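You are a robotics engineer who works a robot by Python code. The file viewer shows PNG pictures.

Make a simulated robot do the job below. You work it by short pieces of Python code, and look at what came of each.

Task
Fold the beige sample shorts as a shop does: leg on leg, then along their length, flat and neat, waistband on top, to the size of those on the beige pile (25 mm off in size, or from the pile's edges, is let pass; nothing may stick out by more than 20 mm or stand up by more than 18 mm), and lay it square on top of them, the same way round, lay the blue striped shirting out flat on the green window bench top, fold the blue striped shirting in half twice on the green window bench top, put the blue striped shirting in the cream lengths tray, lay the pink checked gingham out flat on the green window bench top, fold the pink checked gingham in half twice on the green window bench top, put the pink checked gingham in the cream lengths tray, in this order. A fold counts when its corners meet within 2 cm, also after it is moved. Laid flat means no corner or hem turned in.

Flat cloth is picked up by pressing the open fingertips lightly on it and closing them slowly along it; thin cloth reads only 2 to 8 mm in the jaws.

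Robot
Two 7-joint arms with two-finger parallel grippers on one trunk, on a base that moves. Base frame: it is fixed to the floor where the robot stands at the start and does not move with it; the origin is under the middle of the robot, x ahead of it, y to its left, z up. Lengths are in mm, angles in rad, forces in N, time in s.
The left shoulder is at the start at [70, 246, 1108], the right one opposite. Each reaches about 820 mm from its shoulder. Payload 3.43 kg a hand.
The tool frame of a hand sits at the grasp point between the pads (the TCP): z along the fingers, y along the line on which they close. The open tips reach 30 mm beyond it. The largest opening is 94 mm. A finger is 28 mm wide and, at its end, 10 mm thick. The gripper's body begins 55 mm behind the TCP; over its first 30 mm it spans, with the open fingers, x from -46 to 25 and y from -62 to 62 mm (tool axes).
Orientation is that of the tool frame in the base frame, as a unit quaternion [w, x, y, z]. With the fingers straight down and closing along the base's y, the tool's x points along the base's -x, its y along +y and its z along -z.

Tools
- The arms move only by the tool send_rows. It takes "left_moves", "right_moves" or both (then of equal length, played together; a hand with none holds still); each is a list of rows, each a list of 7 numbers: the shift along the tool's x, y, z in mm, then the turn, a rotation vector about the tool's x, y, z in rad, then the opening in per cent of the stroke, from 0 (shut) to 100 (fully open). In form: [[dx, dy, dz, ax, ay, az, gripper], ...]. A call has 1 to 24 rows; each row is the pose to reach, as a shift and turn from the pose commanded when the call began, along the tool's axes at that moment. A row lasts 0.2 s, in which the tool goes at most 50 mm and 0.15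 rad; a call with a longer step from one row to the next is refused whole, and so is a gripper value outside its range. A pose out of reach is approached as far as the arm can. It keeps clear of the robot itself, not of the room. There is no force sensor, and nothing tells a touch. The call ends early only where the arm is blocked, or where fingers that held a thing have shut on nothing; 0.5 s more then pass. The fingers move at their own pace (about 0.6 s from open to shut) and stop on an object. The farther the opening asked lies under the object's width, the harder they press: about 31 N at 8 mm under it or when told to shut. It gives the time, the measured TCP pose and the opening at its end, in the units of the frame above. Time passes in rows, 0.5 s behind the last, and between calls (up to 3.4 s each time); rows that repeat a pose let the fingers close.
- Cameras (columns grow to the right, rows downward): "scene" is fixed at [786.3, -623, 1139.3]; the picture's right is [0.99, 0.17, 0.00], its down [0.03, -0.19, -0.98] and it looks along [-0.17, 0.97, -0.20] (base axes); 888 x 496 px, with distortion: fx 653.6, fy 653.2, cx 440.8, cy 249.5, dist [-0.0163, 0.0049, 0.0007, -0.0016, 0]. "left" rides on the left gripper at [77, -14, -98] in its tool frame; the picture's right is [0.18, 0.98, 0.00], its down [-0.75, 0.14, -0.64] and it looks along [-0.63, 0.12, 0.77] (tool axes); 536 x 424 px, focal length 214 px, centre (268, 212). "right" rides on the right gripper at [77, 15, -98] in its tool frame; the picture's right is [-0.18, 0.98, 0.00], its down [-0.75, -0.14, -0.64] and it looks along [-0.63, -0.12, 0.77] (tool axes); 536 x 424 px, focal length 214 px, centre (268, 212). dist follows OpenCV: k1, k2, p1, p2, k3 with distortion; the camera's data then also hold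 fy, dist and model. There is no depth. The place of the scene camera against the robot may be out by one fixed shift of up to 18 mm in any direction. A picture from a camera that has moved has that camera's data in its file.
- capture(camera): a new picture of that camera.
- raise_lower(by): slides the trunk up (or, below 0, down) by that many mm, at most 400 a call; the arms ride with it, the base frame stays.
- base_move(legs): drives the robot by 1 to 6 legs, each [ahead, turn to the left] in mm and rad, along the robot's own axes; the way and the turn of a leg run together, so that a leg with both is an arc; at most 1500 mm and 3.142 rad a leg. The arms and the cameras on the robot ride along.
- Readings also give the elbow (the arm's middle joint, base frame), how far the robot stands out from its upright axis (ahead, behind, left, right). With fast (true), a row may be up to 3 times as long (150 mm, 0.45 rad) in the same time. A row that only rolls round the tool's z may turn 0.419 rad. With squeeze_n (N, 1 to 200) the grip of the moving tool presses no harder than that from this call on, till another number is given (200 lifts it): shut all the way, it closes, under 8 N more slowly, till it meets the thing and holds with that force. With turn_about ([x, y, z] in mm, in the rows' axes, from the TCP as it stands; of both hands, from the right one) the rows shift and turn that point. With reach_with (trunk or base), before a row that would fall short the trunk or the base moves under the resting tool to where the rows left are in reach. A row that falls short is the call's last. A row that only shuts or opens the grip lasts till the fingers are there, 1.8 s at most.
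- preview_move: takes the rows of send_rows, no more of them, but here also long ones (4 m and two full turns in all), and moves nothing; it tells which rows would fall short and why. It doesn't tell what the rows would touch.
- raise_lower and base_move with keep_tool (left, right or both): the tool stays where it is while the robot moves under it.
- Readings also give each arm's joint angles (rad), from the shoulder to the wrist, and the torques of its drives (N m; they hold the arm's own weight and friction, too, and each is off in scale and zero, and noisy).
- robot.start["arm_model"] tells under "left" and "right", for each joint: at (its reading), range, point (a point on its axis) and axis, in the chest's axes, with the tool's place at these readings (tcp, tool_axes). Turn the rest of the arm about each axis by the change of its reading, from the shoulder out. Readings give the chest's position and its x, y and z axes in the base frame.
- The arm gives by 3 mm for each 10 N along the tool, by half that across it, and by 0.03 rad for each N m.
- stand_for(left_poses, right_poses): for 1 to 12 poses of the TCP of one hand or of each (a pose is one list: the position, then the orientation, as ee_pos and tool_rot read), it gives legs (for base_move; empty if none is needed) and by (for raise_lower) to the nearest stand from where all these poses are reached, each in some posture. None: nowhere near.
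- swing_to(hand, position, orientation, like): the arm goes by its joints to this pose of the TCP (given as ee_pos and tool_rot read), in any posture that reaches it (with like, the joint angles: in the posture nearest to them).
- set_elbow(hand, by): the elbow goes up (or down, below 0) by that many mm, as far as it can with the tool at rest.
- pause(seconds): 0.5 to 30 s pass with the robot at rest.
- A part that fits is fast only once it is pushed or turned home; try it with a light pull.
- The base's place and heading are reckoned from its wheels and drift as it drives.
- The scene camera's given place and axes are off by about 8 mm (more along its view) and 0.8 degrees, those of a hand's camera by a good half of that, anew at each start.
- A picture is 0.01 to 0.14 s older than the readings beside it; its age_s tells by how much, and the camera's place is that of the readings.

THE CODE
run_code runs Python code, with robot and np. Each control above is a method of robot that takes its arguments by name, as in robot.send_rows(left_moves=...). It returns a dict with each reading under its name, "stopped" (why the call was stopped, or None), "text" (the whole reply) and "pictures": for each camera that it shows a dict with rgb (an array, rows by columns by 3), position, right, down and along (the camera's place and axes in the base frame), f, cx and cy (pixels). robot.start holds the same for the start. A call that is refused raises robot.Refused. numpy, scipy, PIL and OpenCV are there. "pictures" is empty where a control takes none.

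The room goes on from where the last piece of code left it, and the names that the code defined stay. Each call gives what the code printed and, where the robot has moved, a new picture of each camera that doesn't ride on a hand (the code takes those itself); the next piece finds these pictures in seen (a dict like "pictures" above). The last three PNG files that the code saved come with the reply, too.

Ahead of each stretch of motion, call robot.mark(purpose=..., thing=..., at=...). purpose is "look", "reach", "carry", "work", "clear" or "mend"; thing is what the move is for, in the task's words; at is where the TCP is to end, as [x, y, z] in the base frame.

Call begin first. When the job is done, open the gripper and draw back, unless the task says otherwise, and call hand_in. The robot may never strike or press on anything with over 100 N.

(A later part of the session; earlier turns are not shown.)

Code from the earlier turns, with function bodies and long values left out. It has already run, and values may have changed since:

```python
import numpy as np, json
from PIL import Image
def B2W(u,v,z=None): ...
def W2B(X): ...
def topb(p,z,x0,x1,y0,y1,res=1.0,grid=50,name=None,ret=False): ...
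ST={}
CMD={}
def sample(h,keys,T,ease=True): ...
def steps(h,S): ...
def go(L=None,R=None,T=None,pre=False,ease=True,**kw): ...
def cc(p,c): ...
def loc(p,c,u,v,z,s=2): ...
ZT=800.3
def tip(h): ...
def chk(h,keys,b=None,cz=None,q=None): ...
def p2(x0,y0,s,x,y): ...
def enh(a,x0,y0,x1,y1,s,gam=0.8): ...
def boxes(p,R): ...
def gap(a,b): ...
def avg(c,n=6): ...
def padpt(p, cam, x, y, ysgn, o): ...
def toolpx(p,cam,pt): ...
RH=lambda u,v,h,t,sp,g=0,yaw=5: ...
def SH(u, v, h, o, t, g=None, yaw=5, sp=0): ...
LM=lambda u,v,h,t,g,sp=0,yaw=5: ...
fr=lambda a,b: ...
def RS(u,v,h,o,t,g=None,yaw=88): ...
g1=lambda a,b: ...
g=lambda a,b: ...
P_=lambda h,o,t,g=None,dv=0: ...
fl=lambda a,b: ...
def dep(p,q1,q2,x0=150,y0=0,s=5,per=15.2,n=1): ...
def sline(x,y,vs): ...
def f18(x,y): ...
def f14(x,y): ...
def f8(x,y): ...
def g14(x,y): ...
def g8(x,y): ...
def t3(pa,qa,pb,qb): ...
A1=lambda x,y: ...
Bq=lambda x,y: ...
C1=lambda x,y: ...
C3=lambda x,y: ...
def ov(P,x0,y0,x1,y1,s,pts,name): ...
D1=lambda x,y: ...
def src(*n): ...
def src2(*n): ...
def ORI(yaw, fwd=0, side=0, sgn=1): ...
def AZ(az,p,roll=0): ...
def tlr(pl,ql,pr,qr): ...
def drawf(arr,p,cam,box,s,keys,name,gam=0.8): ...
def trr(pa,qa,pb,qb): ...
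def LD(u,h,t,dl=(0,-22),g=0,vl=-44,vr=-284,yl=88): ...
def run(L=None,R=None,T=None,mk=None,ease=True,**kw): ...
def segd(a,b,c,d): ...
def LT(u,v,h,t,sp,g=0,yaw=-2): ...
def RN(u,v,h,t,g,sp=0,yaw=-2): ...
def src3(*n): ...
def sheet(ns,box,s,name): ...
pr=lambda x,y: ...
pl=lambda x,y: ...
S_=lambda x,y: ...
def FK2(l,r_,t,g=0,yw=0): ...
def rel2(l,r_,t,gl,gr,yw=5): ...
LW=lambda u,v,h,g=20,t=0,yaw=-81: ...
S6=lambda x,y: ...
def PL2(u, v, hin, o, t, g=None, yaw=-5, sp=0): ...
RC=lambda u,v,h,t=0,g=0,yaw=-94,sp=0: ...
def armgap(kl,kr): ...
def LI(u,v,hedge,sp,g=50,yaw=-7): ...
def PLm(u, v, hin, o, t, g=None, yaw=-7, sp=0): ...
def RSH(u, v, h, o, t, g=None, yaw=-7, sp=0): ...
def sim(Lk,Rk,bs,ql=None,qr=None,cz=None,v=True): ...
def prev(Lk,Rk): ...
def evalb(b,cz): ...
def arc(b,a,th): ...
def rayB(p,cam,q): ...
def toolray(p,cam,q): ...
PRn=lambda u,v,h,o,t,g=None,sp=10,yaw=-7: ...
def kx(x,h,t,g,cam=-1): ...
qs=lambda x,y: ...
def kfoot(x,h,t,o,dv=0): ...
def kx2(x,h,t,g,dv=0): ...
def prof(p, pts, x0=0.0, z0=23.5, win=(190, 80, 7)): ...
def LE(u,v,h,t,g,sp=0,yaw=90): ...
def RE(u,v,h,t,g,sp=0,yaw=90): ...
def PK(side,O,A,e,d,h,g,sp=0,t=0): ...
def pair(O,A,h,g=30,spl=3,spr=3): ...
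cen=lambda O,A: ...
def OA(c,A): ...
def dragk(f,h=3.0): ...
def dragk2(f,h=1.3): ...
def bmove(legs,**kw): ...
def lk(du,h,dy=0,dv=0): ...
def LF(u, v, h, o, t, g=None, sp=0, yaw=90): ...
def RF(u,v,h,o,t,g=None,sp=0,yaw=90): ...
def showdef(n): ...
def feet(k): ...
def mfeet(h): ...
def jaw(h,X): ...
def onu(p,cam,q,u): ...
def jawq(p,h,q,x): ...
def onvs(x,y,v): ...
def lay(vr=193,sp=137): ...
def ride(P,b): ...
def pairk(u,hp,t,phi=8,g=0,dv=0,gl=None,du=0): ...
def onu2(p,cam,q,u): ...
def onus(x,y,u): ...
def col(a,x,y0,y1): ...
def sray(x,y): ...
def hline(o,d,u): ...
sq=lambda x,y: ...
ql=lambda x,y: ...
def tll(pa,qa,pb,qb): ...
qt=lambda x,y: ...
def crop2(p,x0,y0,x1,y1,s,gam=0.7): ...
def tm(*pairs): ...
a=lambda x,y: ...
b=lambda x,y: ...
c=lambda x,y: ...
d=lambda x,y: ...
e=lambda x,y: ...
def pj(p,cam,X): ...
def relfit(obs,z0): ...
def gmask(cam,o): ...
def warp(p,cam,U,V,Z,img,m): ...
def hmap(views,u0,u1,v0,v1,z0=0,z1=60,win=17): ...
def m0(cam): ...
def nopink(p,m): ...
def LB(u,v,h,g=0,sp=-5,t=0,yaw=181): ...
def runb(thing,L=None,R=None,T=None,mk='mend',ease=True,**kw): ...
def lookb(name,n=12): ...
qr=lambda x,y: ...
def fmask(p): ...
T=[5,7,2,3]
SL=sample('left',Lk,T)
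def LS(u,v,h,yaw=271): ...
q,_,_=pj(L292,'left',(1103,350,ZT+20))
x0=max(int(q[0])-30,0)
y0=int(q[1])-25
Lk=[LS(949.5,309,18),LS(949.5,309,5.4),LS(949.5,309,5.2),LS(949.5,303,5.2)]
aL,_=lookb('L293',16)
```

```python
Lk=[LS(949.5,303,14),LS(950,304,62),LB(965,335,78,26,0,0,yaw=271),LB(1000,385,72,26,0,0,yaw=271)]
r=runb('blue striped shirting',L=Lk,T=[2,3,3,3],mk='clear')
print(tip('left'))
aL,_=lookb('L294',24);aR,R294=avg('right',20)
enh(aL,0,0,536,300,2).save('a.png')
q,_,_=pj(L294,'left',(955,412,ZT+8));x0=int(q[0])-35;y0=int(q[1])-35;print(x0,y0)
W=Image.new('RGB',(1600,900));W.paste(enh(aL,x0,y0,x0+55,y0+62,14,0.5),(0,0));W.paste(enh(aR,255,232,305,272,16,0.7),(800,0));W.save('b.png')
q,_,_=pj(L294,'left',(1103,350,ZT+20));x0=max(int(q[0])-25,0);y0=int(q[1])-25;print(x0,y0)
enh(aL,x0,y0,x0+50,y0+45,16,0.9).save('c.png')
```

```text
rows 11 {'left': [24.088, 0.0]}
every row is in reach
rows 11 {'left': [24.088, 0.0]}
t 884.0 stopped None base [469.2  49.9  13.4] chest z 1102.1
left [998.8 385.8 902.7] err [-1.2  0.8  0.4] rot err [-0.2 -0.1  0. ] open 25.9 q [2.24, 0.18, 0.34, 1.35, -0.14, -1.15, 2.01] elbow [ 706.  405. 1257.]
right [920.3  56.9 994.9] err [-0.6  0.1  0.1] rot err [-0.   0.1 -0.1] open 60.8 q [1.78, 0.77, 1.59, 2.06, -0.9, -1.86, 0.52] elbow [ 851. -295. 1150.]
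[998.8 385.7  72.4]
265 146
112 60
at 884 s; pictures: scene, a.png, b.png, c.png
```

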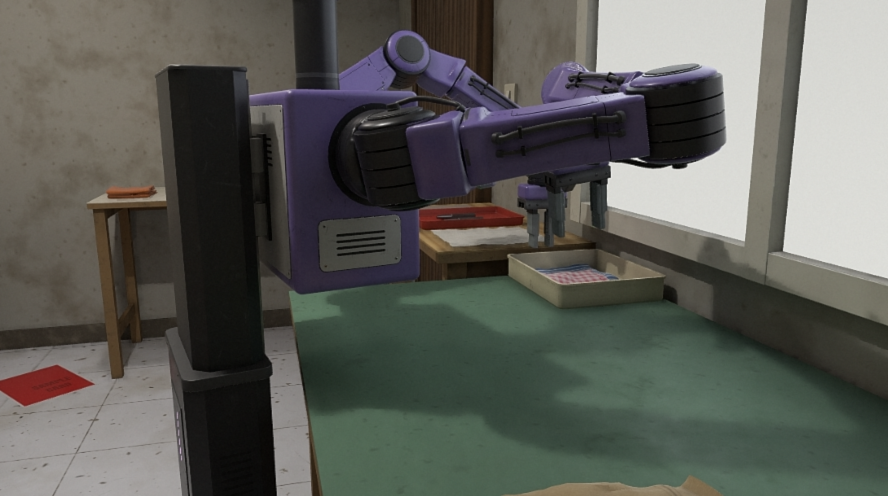

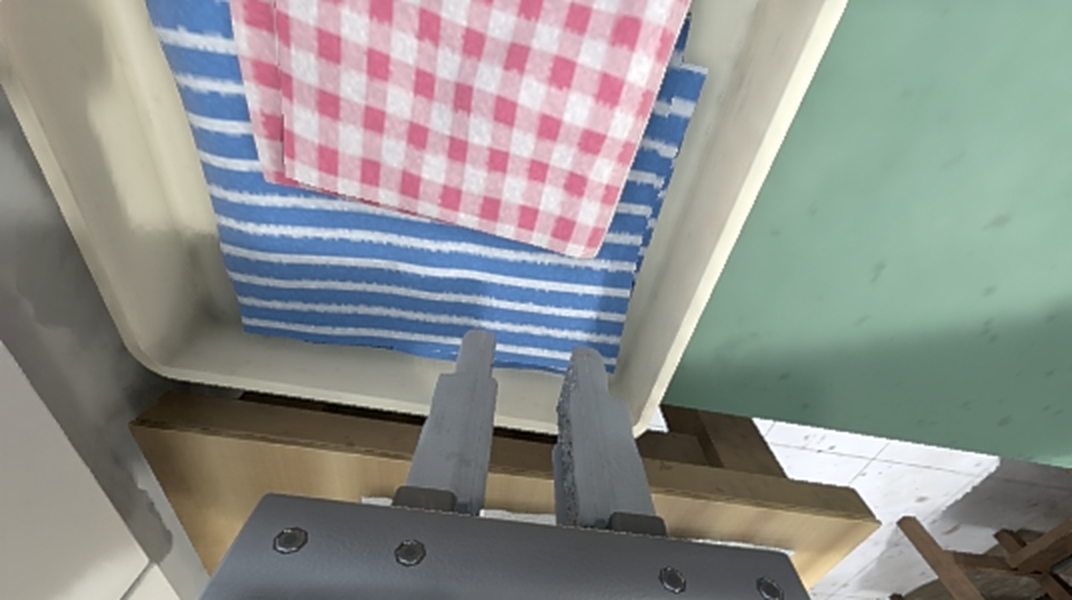

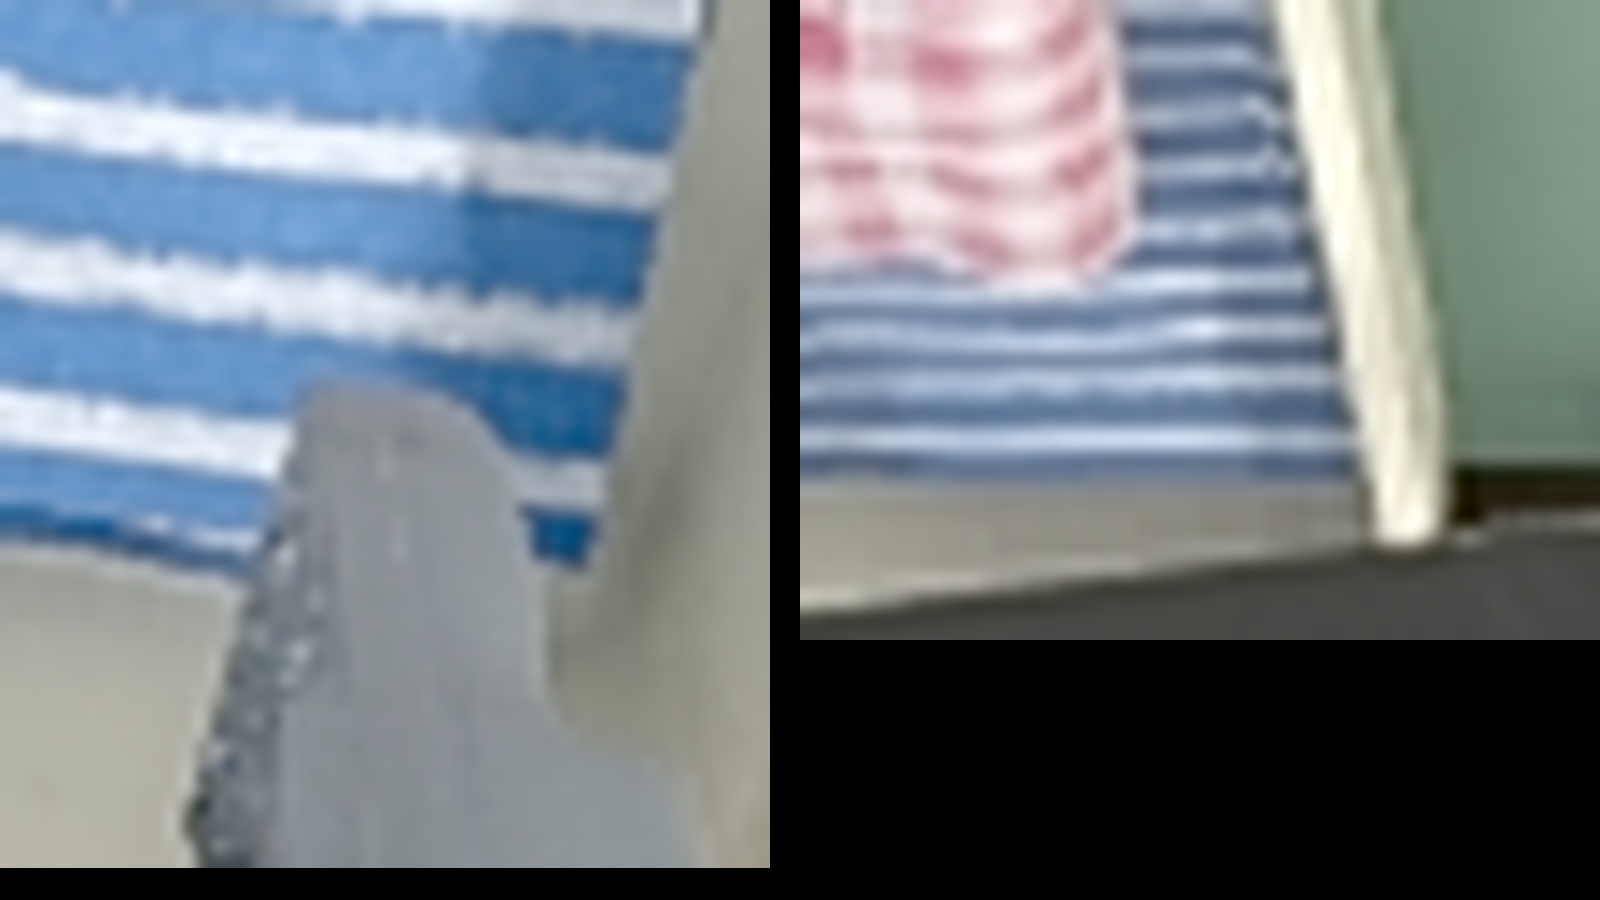

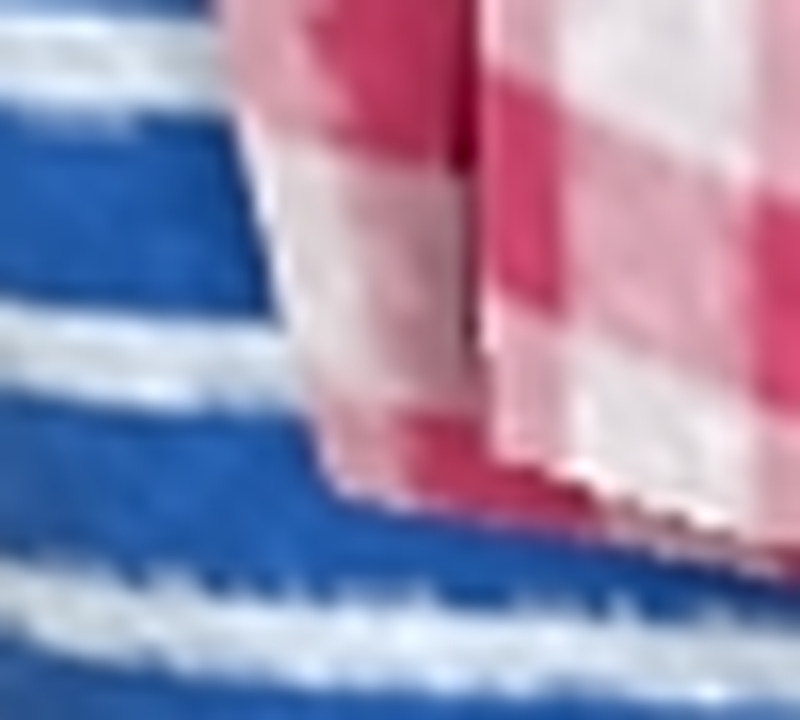

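```python
print('C4',tlr(L294,p2(265,146,14,586,572),R294,p2(255,232,16,562,480)),[(z,loc(L294,'left',*p2(265,146,14,586,572),ZT+z)[:2].tolist()) for z in(10,14,18,22)])
obs=[(L294,'left',p2(112,60,16,492,458),p2(112,60,16,333,492)),(L292,'left',p2(14,159,14,497,418),p2(14,159,14,412,360)),(L291,'left',p2(252,215,12,1272-750,297),p2(252,215,12,1257-750,338))]
print('tube',relfit(obs,26),relfit(obs[:2],26))
print(tm(*[(o[0],o[2]) for o in obs]),tm(*[(o[0],o[3]) for o in obs]))
topb(cc(L294,'left'),ZT+12,935,1165,280,440,0.2,10,'a')
```

```text
C4 (array([950.1, 410.9,  18.6]), [0.4, 0.4]) [(10, [947.5, 415.7]), (14, [948.9, 413.3]), (18, [950.2, 411.0]), (22, [951.6, 408.6])]
tube (array([11.7,  3.9, -7.4]), 14.4, '+-', 3.28) (array([12.5,  5.3, -9.4]), 16.5, '+-', 2.2)
(array([1098.3,  351.4,   22.2]), [0.8, 0.3, 1.0]) (array([1110.3,  355.4,   14.6]), [0.7, 0.6, 0.9])
at 884 s; pictures: a.png
```

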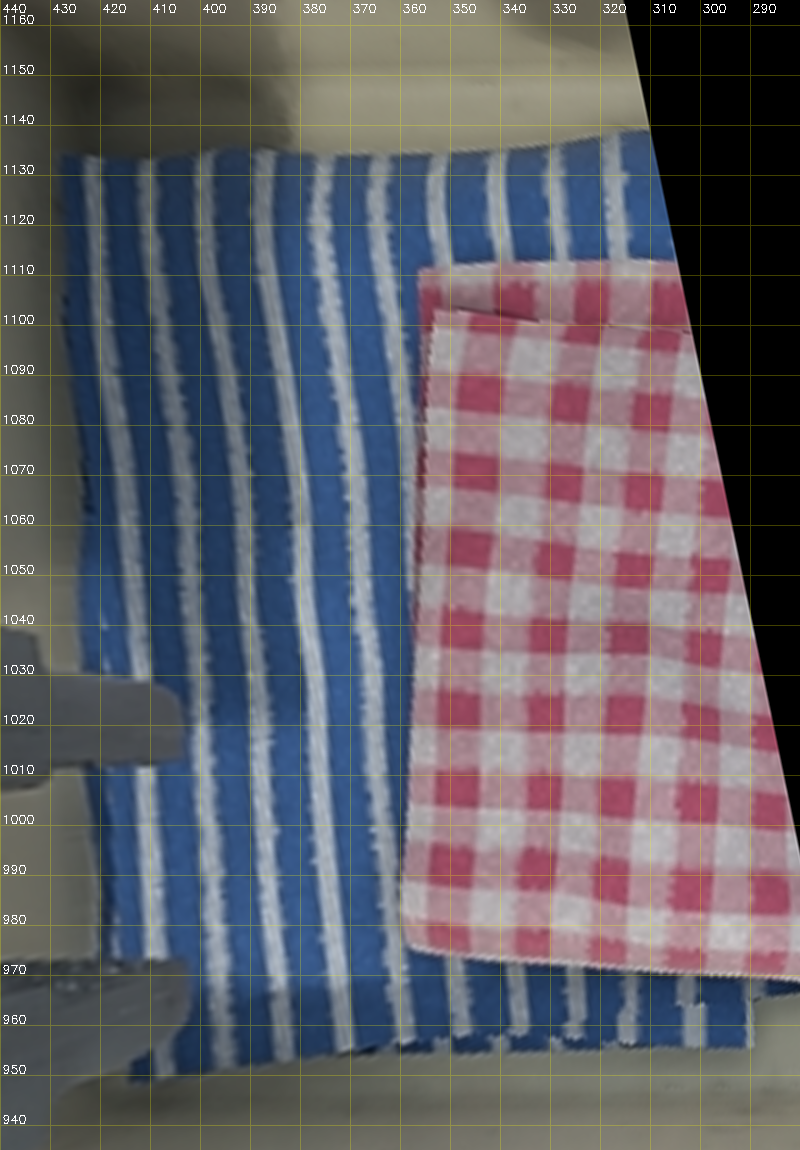

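```python
r=runb('blue striped shirting',L=[LB(936,462,68,26,0,0,yaw=271)],T=[5],mk='look')
print(tip('left'))
aL,_=lookb('L295',30)
q,_,_=pj(L295,'left',(955,412,ZT+8));x0=int(q[0])-40;y0=max(int(q[1])-45,0);print(x0,y0,q)
enh(aL,x0,y0,x0+60,y0+70,14,0.5).save('b.png')
topb(cc(L295,'left'),ZT+8,935,1035,370,440,0.1,10,'a')
enh(aL,0,0,400,200,3,0.7).save('c.png')
```

```text
rows 5 {'left': [24.851, 0.0]}
every row is in reach
rows 5 {'left': [24.851, 0.0]}
t 885.5 stopped None base [469.2  49.9  13.4] chest z 1102.1
left [935.1 462.5 898.1] err [-0.9  0.5 -0.2] rot err [-0.1 -0.2  0. ] open 25.9 q [2.38, 0.37, 0.2, 1.59, -0.26, -1.03, 1.88] elbow [ 659.  454. 1280.]
right [920.4  56.9 995.1] err [-0.5  0.2  0.3] rot err [-0.   0.1 -0.1] open 60.8 q [1.78, 0.77, 1.59, 2.06, -0.9, -1.86, 0.52] elbow [ 851. -295. 1150.]
[935.2 462.4  67.8]
212 42 [252.43218687  87.78057799]
at 886 s; pictures: scene, b.png, a.png, c.png
```

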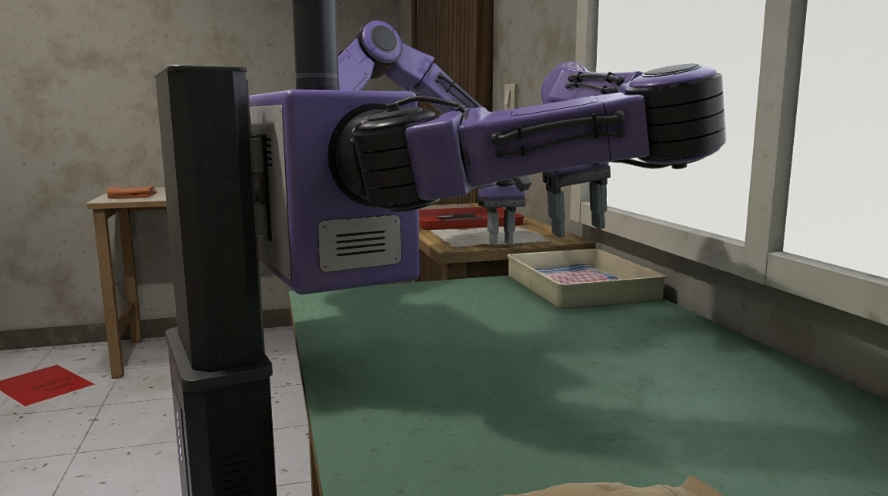

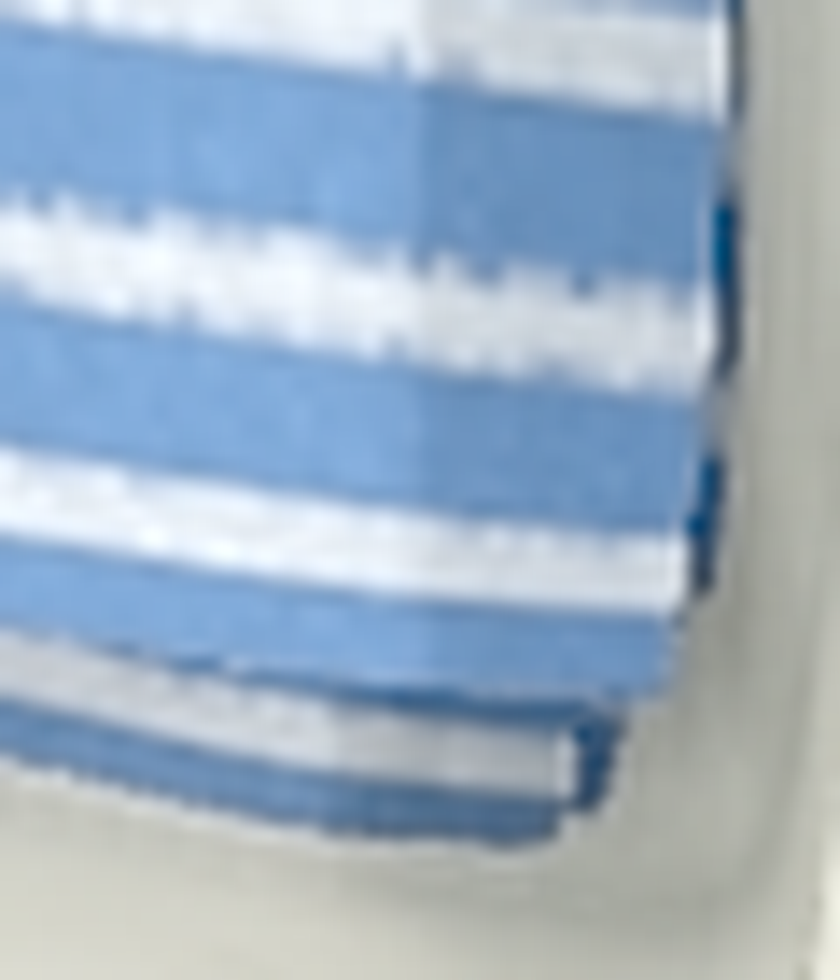

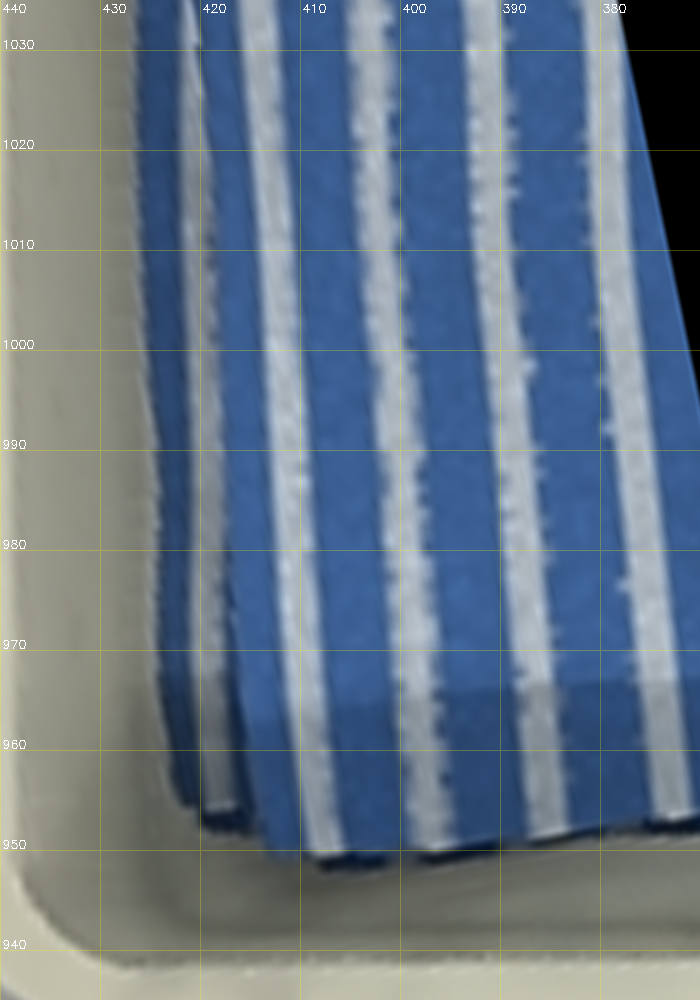

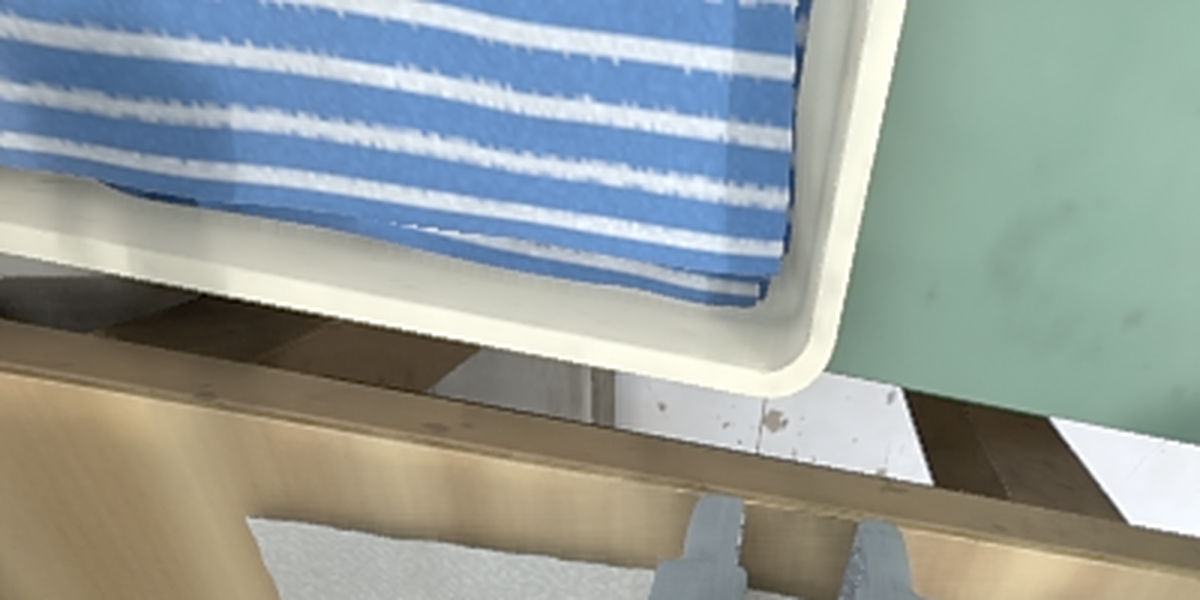

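```python
for n in ['tm','runb','LB','lookb','p2','gap','armgap']:
    try:
        print(showdef(n))
    except Exception as e:
        print(n,'ERR',e)
try:
    print(tm((L295,p2(212,42,14,668,697)),(L294,p2(265,146,14,586,572))))
except Exception as e:
    print('ERR',e)
```

```text
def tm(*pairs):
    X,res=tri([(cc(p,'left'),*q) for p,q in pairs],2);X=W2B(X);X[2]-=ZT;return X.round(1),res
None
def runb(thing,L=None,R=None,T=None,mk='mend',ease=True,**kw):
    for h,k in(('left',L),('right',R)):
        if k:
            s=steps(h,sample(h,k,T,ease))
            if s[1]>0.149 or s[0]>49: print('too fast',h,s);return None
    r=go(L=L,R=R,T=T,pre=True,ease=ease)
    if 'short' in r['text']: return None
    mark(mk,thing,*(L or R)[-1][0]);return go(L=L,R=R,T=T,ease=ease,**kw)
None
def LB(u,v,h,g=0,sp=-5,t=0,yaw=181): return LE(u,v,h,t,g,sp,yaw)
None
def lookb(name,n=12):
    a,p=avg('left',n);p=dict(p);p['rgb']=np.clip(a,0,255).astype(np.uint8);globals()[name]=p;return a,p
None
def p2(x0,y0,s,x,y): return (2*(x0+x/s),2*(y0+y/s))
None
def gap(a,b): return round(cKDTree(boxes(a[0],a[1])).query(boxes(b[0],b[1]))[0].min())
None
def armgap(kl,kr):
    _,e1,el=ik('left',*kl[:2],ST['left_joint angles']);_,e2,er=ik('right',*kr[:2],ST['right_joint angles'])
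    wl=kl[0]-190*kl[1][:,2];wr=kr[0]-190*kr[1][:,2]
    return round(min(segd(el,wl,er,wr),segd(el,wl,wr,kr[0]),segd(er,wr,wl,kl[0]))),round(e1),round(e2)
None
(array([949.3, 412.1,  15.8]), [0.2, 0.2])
at 886 s; pictures: none, as the robot has not moved
```

```python
for n in ['go','LE','tip','sample','chk','sim','avg','topb','tlr','pj','loc']:
    try: showdef(n)
    except Exception as e: print(n,'ERR',e)
print(tip('left'),tip('right'))
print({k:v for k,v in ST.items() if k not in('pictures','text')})
```

```text
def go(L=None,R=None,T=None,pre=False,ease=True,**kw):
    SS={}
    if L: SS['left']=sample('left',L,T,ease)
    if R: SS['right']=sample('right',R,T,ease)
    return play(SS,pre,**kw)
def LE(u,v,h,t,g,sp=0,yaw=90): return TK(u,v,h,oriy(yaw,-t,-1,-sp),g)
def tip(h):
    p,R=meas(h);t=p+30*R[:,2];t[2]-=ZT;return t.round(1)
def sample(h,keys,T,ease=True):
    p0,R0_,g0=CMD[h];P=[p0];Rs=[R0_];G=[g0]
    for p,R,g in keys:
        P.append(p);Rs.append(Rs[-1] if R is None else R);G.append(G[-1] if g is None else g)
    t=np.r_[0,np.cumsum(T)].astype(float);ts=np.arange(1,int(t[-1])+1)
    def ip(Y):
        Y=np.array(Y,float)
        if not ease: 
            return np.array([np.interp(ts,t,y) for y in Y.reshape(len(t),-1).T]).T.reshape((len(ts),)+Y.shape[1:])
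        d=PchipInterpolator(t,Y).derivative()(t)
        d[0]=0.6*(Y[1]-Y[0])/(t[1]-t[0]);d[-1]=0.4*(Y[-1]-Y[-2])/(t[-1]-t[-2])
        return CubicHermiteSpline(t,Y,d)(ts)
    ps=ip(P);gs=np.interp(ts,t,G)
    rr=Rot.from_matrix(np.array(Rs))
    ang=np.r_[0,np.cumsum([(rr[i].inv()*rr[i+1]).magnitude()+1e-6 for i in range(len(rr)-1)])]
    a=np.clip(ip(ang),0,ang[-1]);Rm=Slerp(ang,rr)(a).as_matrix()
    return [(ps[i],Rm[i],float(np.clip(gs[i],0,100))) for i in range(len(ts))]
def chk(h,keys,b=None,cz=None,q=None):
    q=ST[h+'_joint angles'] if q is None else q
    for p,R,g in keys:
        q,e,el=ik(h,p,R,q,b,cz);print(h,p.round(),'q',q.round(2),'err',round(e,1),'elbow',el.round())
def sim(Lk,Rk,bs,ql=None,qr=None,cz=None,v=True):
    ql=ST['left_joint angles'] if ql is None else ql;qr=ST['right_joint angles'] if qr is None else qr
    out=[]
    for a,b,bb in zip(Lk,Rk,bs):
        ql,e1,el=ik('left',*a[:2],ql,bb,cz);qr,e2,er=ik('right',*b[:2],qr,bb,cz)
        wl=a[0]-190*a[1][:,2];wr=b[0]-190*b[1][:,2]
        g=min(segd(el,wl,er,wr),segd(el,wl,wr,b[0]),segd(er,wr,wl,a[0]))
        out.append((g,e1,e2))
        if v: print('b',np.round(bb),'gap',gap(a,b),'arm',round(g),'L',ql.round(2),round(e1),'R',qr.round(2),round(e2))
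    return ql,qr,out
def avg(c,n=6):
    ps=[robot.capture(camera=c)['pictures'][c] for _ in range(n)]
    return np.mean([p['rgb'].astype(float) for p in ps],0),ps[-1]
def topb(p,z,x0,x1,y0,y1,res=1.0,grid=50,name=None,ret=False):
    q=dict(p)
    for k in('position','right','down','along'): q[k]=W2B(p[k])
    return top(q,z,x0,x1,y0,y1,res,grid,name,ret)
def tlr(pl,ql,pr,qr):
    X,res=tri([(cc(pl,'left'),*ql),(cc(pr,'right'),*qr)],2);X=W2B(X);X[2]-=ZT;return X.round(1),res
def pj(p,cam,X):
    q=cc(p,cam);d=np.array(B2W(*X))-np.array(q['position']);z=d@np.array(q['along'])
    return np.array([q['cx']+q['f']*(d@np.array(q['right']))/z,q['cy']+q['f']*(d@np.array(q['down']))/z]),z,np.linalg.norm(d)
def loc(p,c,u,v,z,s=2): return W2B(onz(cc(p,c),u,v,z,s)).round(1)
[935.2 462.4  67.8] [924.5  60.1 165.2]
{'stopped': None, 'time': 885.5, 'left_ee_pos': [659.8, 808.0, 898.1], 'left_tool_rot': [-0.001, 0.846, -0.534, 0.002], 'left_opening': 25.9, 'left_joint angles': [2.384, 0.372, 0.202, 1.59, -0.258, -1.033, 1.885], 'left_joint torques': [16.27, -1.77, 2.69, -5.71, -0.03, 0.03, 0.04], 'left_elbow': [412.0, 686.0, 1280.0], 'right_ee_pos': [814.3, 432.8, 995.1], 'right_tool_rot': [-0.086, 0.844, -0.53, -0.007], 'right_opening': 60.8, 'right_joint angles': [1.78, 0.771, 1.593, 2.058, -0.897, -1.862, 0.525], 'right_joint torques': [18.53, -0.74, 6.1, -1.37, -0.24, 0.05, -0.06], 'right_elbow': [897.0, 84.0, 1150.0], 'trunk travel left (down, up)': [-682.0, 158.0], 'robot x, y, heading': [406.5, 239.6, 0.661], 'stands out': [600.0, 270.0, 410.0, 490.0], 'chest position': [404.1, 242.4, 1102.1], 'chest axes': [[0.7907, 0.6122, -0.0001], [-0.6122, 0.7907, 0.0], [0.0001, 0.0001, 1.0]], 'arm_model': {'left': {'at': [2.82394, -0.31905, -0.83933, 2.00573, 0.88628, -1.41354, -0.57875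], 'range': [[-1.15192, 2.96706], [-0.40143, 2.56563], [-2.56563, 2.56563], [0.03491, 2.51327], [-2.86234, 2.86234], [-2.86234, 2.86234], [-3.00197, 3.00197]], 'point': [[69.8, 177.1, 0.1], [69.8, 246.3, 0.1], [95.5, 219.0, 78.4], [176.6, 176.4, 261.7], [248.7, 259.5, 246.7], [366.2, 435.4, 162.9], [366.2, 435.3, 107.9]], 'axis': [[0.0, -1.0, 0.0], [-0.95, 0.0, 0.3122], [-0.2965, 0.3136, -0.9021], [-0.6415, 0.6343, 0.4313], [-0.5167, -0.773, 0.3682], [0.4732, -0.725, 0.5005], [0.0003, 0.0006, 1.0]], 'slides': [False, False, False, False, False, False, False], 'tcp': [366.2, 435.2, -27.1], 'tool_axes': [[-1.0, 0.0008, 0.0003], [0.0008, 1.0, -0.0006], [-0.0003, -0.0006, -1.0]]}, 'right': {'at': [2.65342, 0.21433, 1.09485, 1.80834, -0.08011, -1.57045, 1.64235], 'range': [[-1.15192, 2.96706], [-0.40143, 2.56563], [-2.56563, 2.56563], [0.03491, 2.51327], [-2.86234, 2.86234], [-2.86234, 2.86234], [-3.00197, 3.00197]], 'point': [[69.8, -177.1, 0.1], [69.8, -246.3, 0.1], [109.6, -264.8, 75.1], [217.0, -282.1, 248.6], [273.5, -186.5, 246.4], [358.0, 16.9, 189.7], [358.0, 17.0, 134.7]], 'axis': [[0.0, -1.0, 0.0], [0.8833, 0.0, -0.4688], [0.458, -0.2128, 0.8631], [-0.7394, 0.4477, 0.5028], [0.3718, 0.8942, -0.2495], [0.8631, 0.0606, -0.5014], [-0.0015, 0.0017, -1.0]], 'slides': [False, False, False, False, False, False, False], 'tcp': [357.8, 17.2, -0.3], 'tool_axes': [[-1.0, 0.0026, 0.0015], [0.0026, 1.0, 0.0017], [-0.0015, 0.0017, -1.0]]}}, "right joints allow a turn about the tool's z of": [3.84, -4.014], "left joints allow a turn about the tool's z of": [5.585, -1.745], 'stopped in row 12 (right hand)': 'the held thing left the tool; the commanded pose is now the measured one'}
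at 886 s; pictures: none, as the robot has not moved
```

```python
from PIL import Image
a,p=avg('right',12);p=dict(p);p['rgb']=np.clip(a,0,255).astype(np.uint8);R296=p
print(W2B(cc(p,'right')['position']), pj(p,'right',(1100,173,ZT+15)))
Image.fromarray(p['rgb']).resize((1608,1272),Image.LANCZOS).save('r296.png')
s=robot.capture(camera='scene')['pictures']['scene']
Image.fromarray(s['rgb']).resize((1776,992),Image.LANCZOS).save('s296.png')
```

```text
[ 898.81030262  -20.53403113 1071.87065316] (array([184.5490166 , 182.69793147]), np.float64(350.5297898791402), np.float64(379.15856261110366))
at 886 s; pictures: r296.png, s296.png
```

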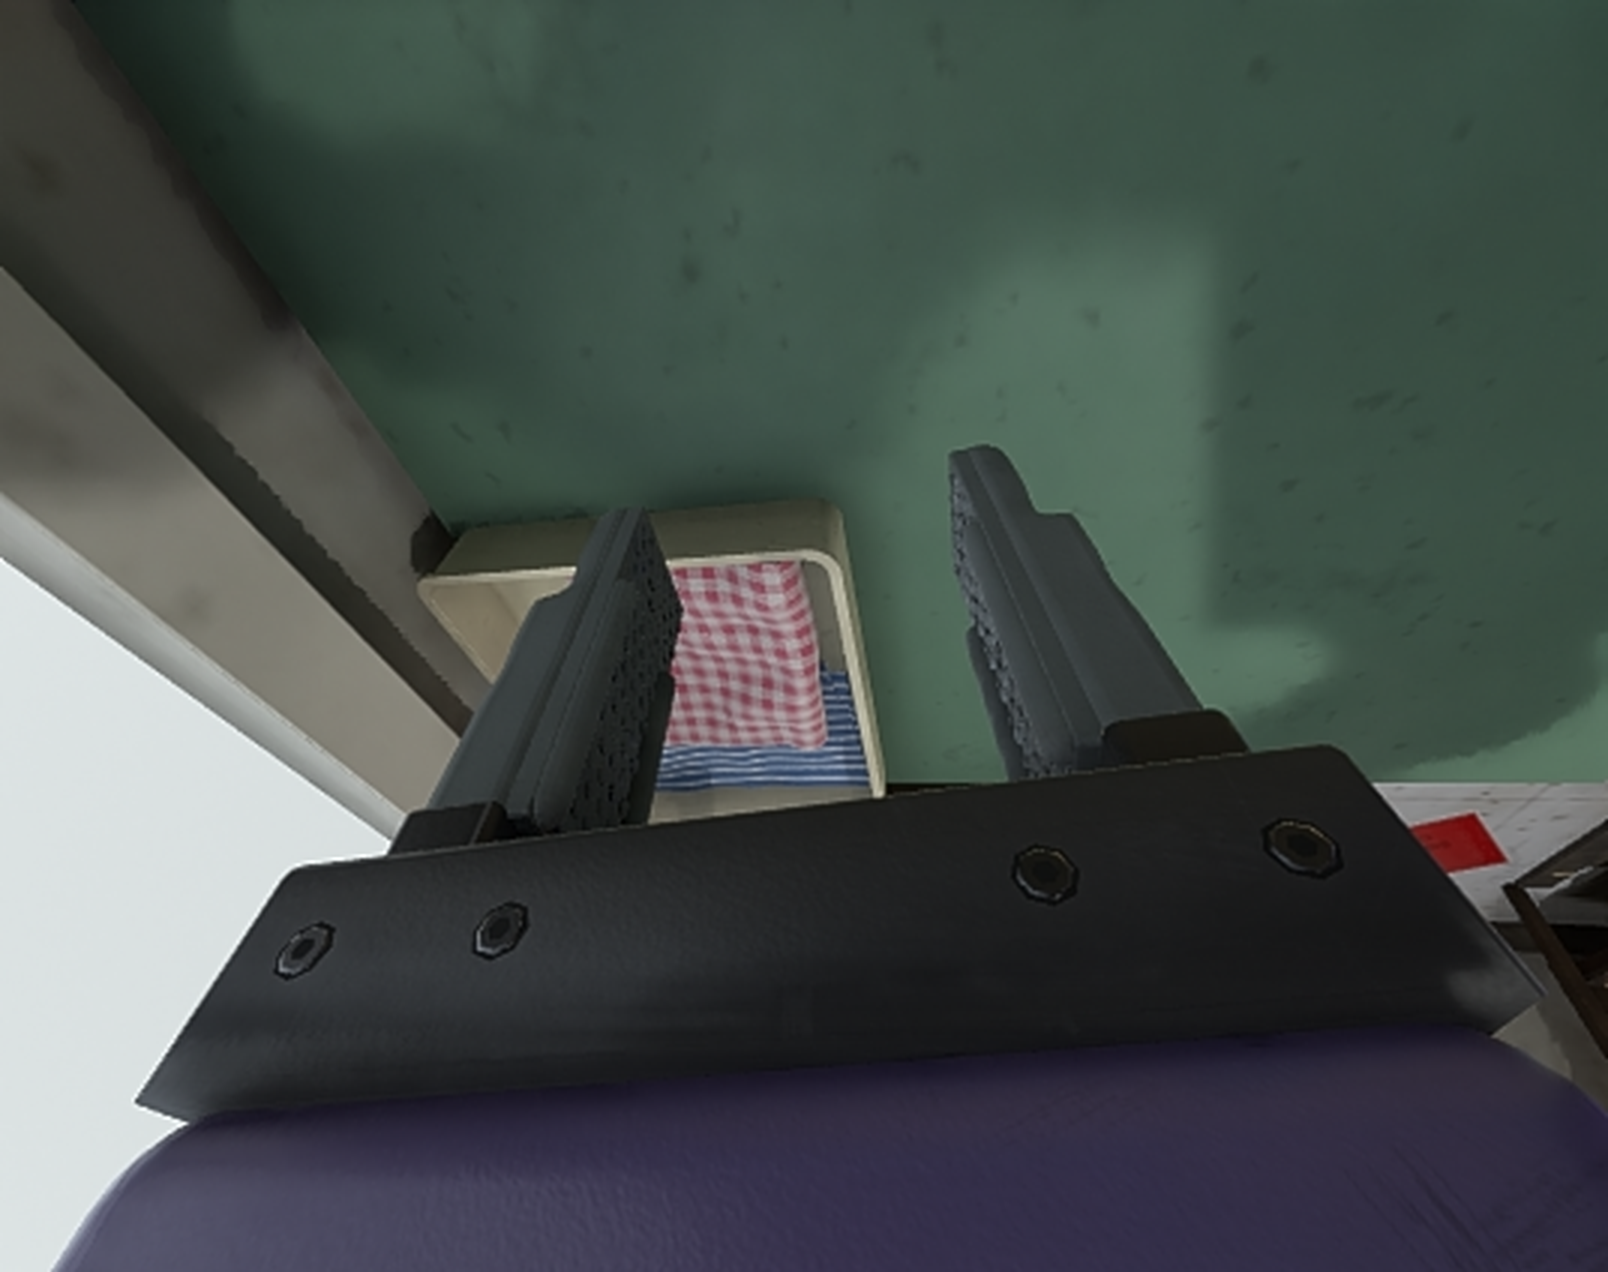

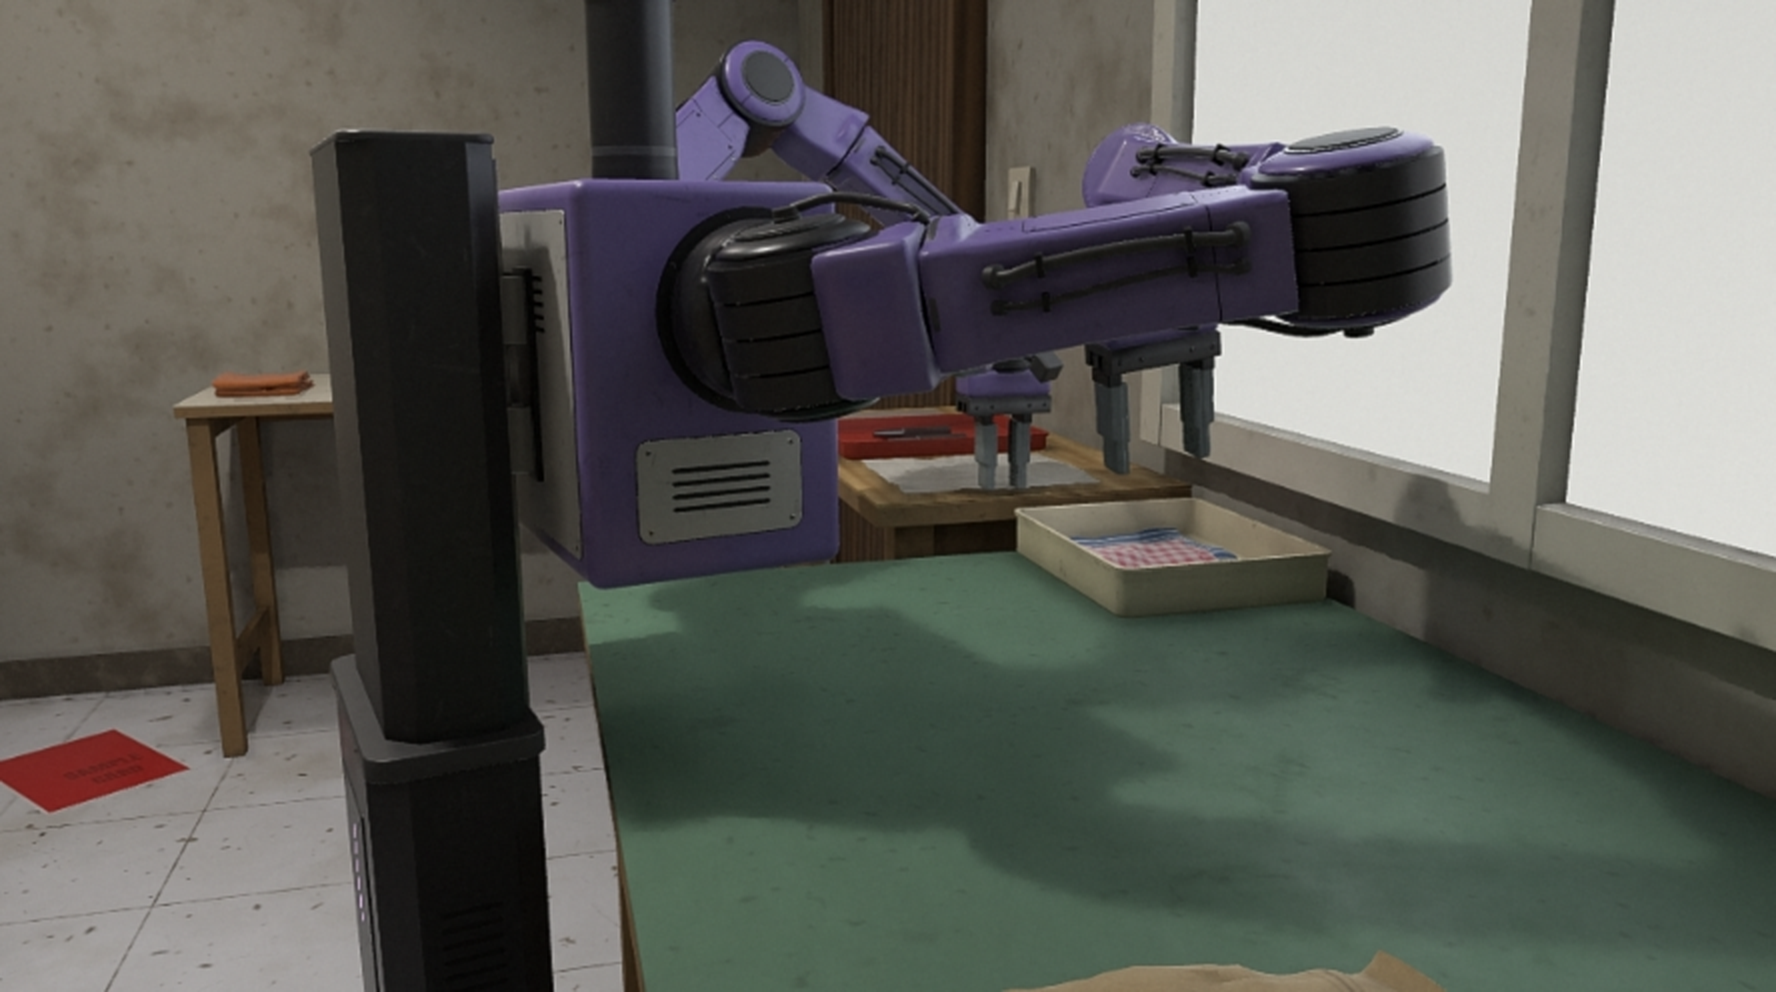

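```python
kr=CMD['right']
for k in [LB(945,450,110,40,0,0,yaw=262),LB(990,350,120,60,0,0,yaw=220),LB(1030,275,90,70,0,0,yaw=181),LB(1040,265,80,70,0,0,yaw=181),LB(880,340,170,100,0,0,yaw=181)]:
    print(gap(k,kr),armgap(k,kr));chk('left',[k])
    c=k[0]+k[1]@np.array([77,-14,-98]);print('cam',W2B(c).round())
    d=k[1].T@(np.array(B2W(1100,173,ZT+12))-c)
    al=np.array([-0.63,0.12,0.77]);ri=np.array([0.18,0.98,0]);dn=np.array([-0.75,0.14,-0.64])
    print('px',(268+214*d@ri/(d@al)).round(),(212+214*d@dn/(d@al)).round(),'dist',np.linalg.norm(d).round())
names=[n for n in globals() if n[0] in 'LR' and n[1:].isdigit() and int(n[1:])>262]
for n in sorted(names,key=lambda s:int(s[1:])):
    p=globals()[n];cam='left' if n[0]=='L' else 'right'
    q,z,dd=pj(p,cam,(1100,173,ZT+12));print(n,W2B(cc(p,cam)['position']).round(),q.round(),round(dd))
```

```text
250 (407, 0, 0)
left [945. 450. 940.] q [ 2.43  0.38  0.26  1.55 -0.23 -1.17  1.8 ] err 0.0 elbow [ 650.  449. 1290.]
cam [1017.  -54. 1038.]
px 273.0 238.0 dist 331.0
160 (318, 0, 0)
left [990. 350. 950.] q [ 2.29  0.27  0.53  1.42 -0.28 -1.3   1.35] err 0.0 elbow [ 688.  420. 1270.]
cam [ 976. -125. 1048.]
px 403.0 234.0 dist 400.0
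137 (258, 0, 0)
left [1030.  275.  920.] q [ 2.08  0.12  0.7   1.19 -0.33 -1.37  0.81] err 0.0 elbow [ 733.  382. 1225.]
cam [ 975. -158. 1018.]
px 661.0 105.0 dist 409.0
132 (251, 0, 0)
left [1040.  265.  910.] q [ 2.04  0.07  0.69  1.11 -0.32 -1.37  0.8 ] err 0.0 elbow [ 741.  369. 1213.]
cam [ 980. -171. 1008.]
px 704.0 98.0 dist 414.0
180 (303, 0, 0)
left [ 880.  340. 1000.] q [ 2.58  0.58  0.62  1.91 -0.45 -1.39  0.95] err 0.0 elbow [ 597.  482. 1302.]
cam [ 866.  -37. 1098.]
px 431.0 184.0 dist 425.0
R263 [684.   3. 922.] [486. 341.] 463
L263 [ 651.  194. 1005.] [649.  50.] 489
R264 [680. -62. 921.] [359. 369.] 493
L264 [ 651.  194. 1005.] [649.  50.] 489
R265 [ 706. -108.  921.] [245. 376.] 496
R266 [ 771. -154.  921.] [ 47. 350.] 476
R267 [ 551. -204.  921.] [-62. 364.] 675
L267 [ 430.  144. 1006.] [851. -11.] 698
R268 [ 535. -204.  922.] [-85. 361.] 688
R269 [ 522. -204.  922.] [-105.  359.] 698
R270 [ 496. -204.  921.] [-162.  351.] 720
L270 [408. 100. 940.] [704.  25.] 707
R271 [ 412. -253.  882.] [131. 230.] 812
L271 [405.  55. 894.] [630. -22.] 709
R272 [ 410. -253.  896.] [135. 227.] 815
L272 [404.  55. 907.] [619. -23.] 712
R273 [ 400. -253.  891.] [134. 225.] 823
L273 [394.  54. 900.] [625. -22.] 722
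R274 [ 423. -254.  945.] [139. 225.] 811
L274 [416.  55. 954.] [609. -25.] 709
R275 [ 550. -243. 1114.] [108. 258.] 753
L275 [ 548.   67. 1126.] [745. -14.] 643
R276 [ 932.   16. 1114.] [194. 157.] 380
L276 [ 924.  326. 1126.] [340. 150.] 391
R277 [ 972.   91. 1036.] [123. 112.] 271
L277 [ 966.  395. 1090.] [329. 234.] 380
R278 [1021.   98.  987.] [144. 123.] 206
L278 [1017.  402. 1041.] [307. 257.] 334
R279 [1060.  106.  925.] [211. 138.] 137
L279 [1054.  411.  979.] [265. 282.] 294
R280 [1064.  105.  934.] [219. 131.] 144
L280 [1058.  409.  988.] [263. 276.] 298
R281 [1039.  176.  998.] [193.  88.] 195
L281 [1010.  489. 1040.] [285. 239.] 400
L282 [927. 376. 968.] [ 14. 232.] 309
R282 [ 899.  -20. 1072.] [185. 181.] 381
L283 [926. 382. 946.] [ -7. 253.] 303
R283 [ 899.  -21. 1072.] [185. 182.] 381
L284 [925. 392. 946.] [ -6. 258.] 311
R284 [ 899.  -21. 1072.] [185. 182.] 381
L285 [927. 382. 972.] [ 21. 235.] 315
R285 [ 899.  -20. 1072.] [185. 182.] 381
L286 [892. 380. 942.] [  8. 263.] 321
R286 [ 899.  -21. 1072.] [185. 182.] 381
L287 [927. 370. 980.] [ 31. 225.] 311
R287 [ 899.  -20. 1072.] [185. 182.] 381
L288 [914. 277. 991.] [134. 233.] 278
L289 [919. 268. 950.] [120. 256.] 246
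R289 [ 899.  -21. 1072.] [185. 182.] 381
L290 [915. 268. 941.] [120. 259.] 245
R290 [ 898.  -21. 1072.] [185. 182.] 382
L291 [ 924.  275. 1007.] [141. 216.] 281
R291 [ 899.  -21. 1072.] [185. 182.] 381
L292 [951. 226. 962.] [-197. -338.] 217
L293 [950. 218. 938.] [-338. -394.] 201
R293 [ 899.  -20. 1072.] [185. 182.] 381
L294 [1013.  301. 1004.] [  42. -679.] 246
R294 [ 899.  -21. 1072.] [185. 182.] 381
L295 [949. 378. 999.] [ 6754. 18461.] 316
R296 [ 899.  -21. 1072.] [185. 182.] 381
at 886 s; pictures: none, as the robot has not moved
```

```python
def cr(p,cam,X,w=22,s=16):
    q,z,d=pj(p,cam,X);x0=int(q[0]-w);y0=int(q[1]-w)
    im=Image.fromarray(p['rgb']).crop((x0,y0,x0+2*w,y0+2*w)).resize((2*w*s,2*w*s),Image.BICUBIC)
    a=np.array(im).astype(float);a=(a-a.min())/(np.percentile(a,99.5)-a.min());return Image.fromarray((np.clip(a,0,1)*255).astype(np.uint8)),(x0,y0,s,round(d))
X=(1100,178,ZT+10)
W=Image.new('RGB',(704*2,704*2))
for i,(n,w,s) in enumerate([('L289',22,16),('L290',22,16),('L291',22,16),('R280',44,8)]):
    im,inf=cr(globals()[n],'left' if n[0]=='L' else 'right',X,w,s);print(n,inf);W.paste(im,(704*(i%2),704*(i//2)))
W.save('gc.png')
Image.fromarray(L290['rgb']).resize((1608,1272),Image.LANCZOS).save('l290.png')
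```

```text
L289 (105, 232, 16, 246)
L290 (104, 235, 16, 244)
L291 (124, 193, 16, 281)
R280 (178, 92, 8, 148)
at 886 s; pictures: gc.png, l290.png
```

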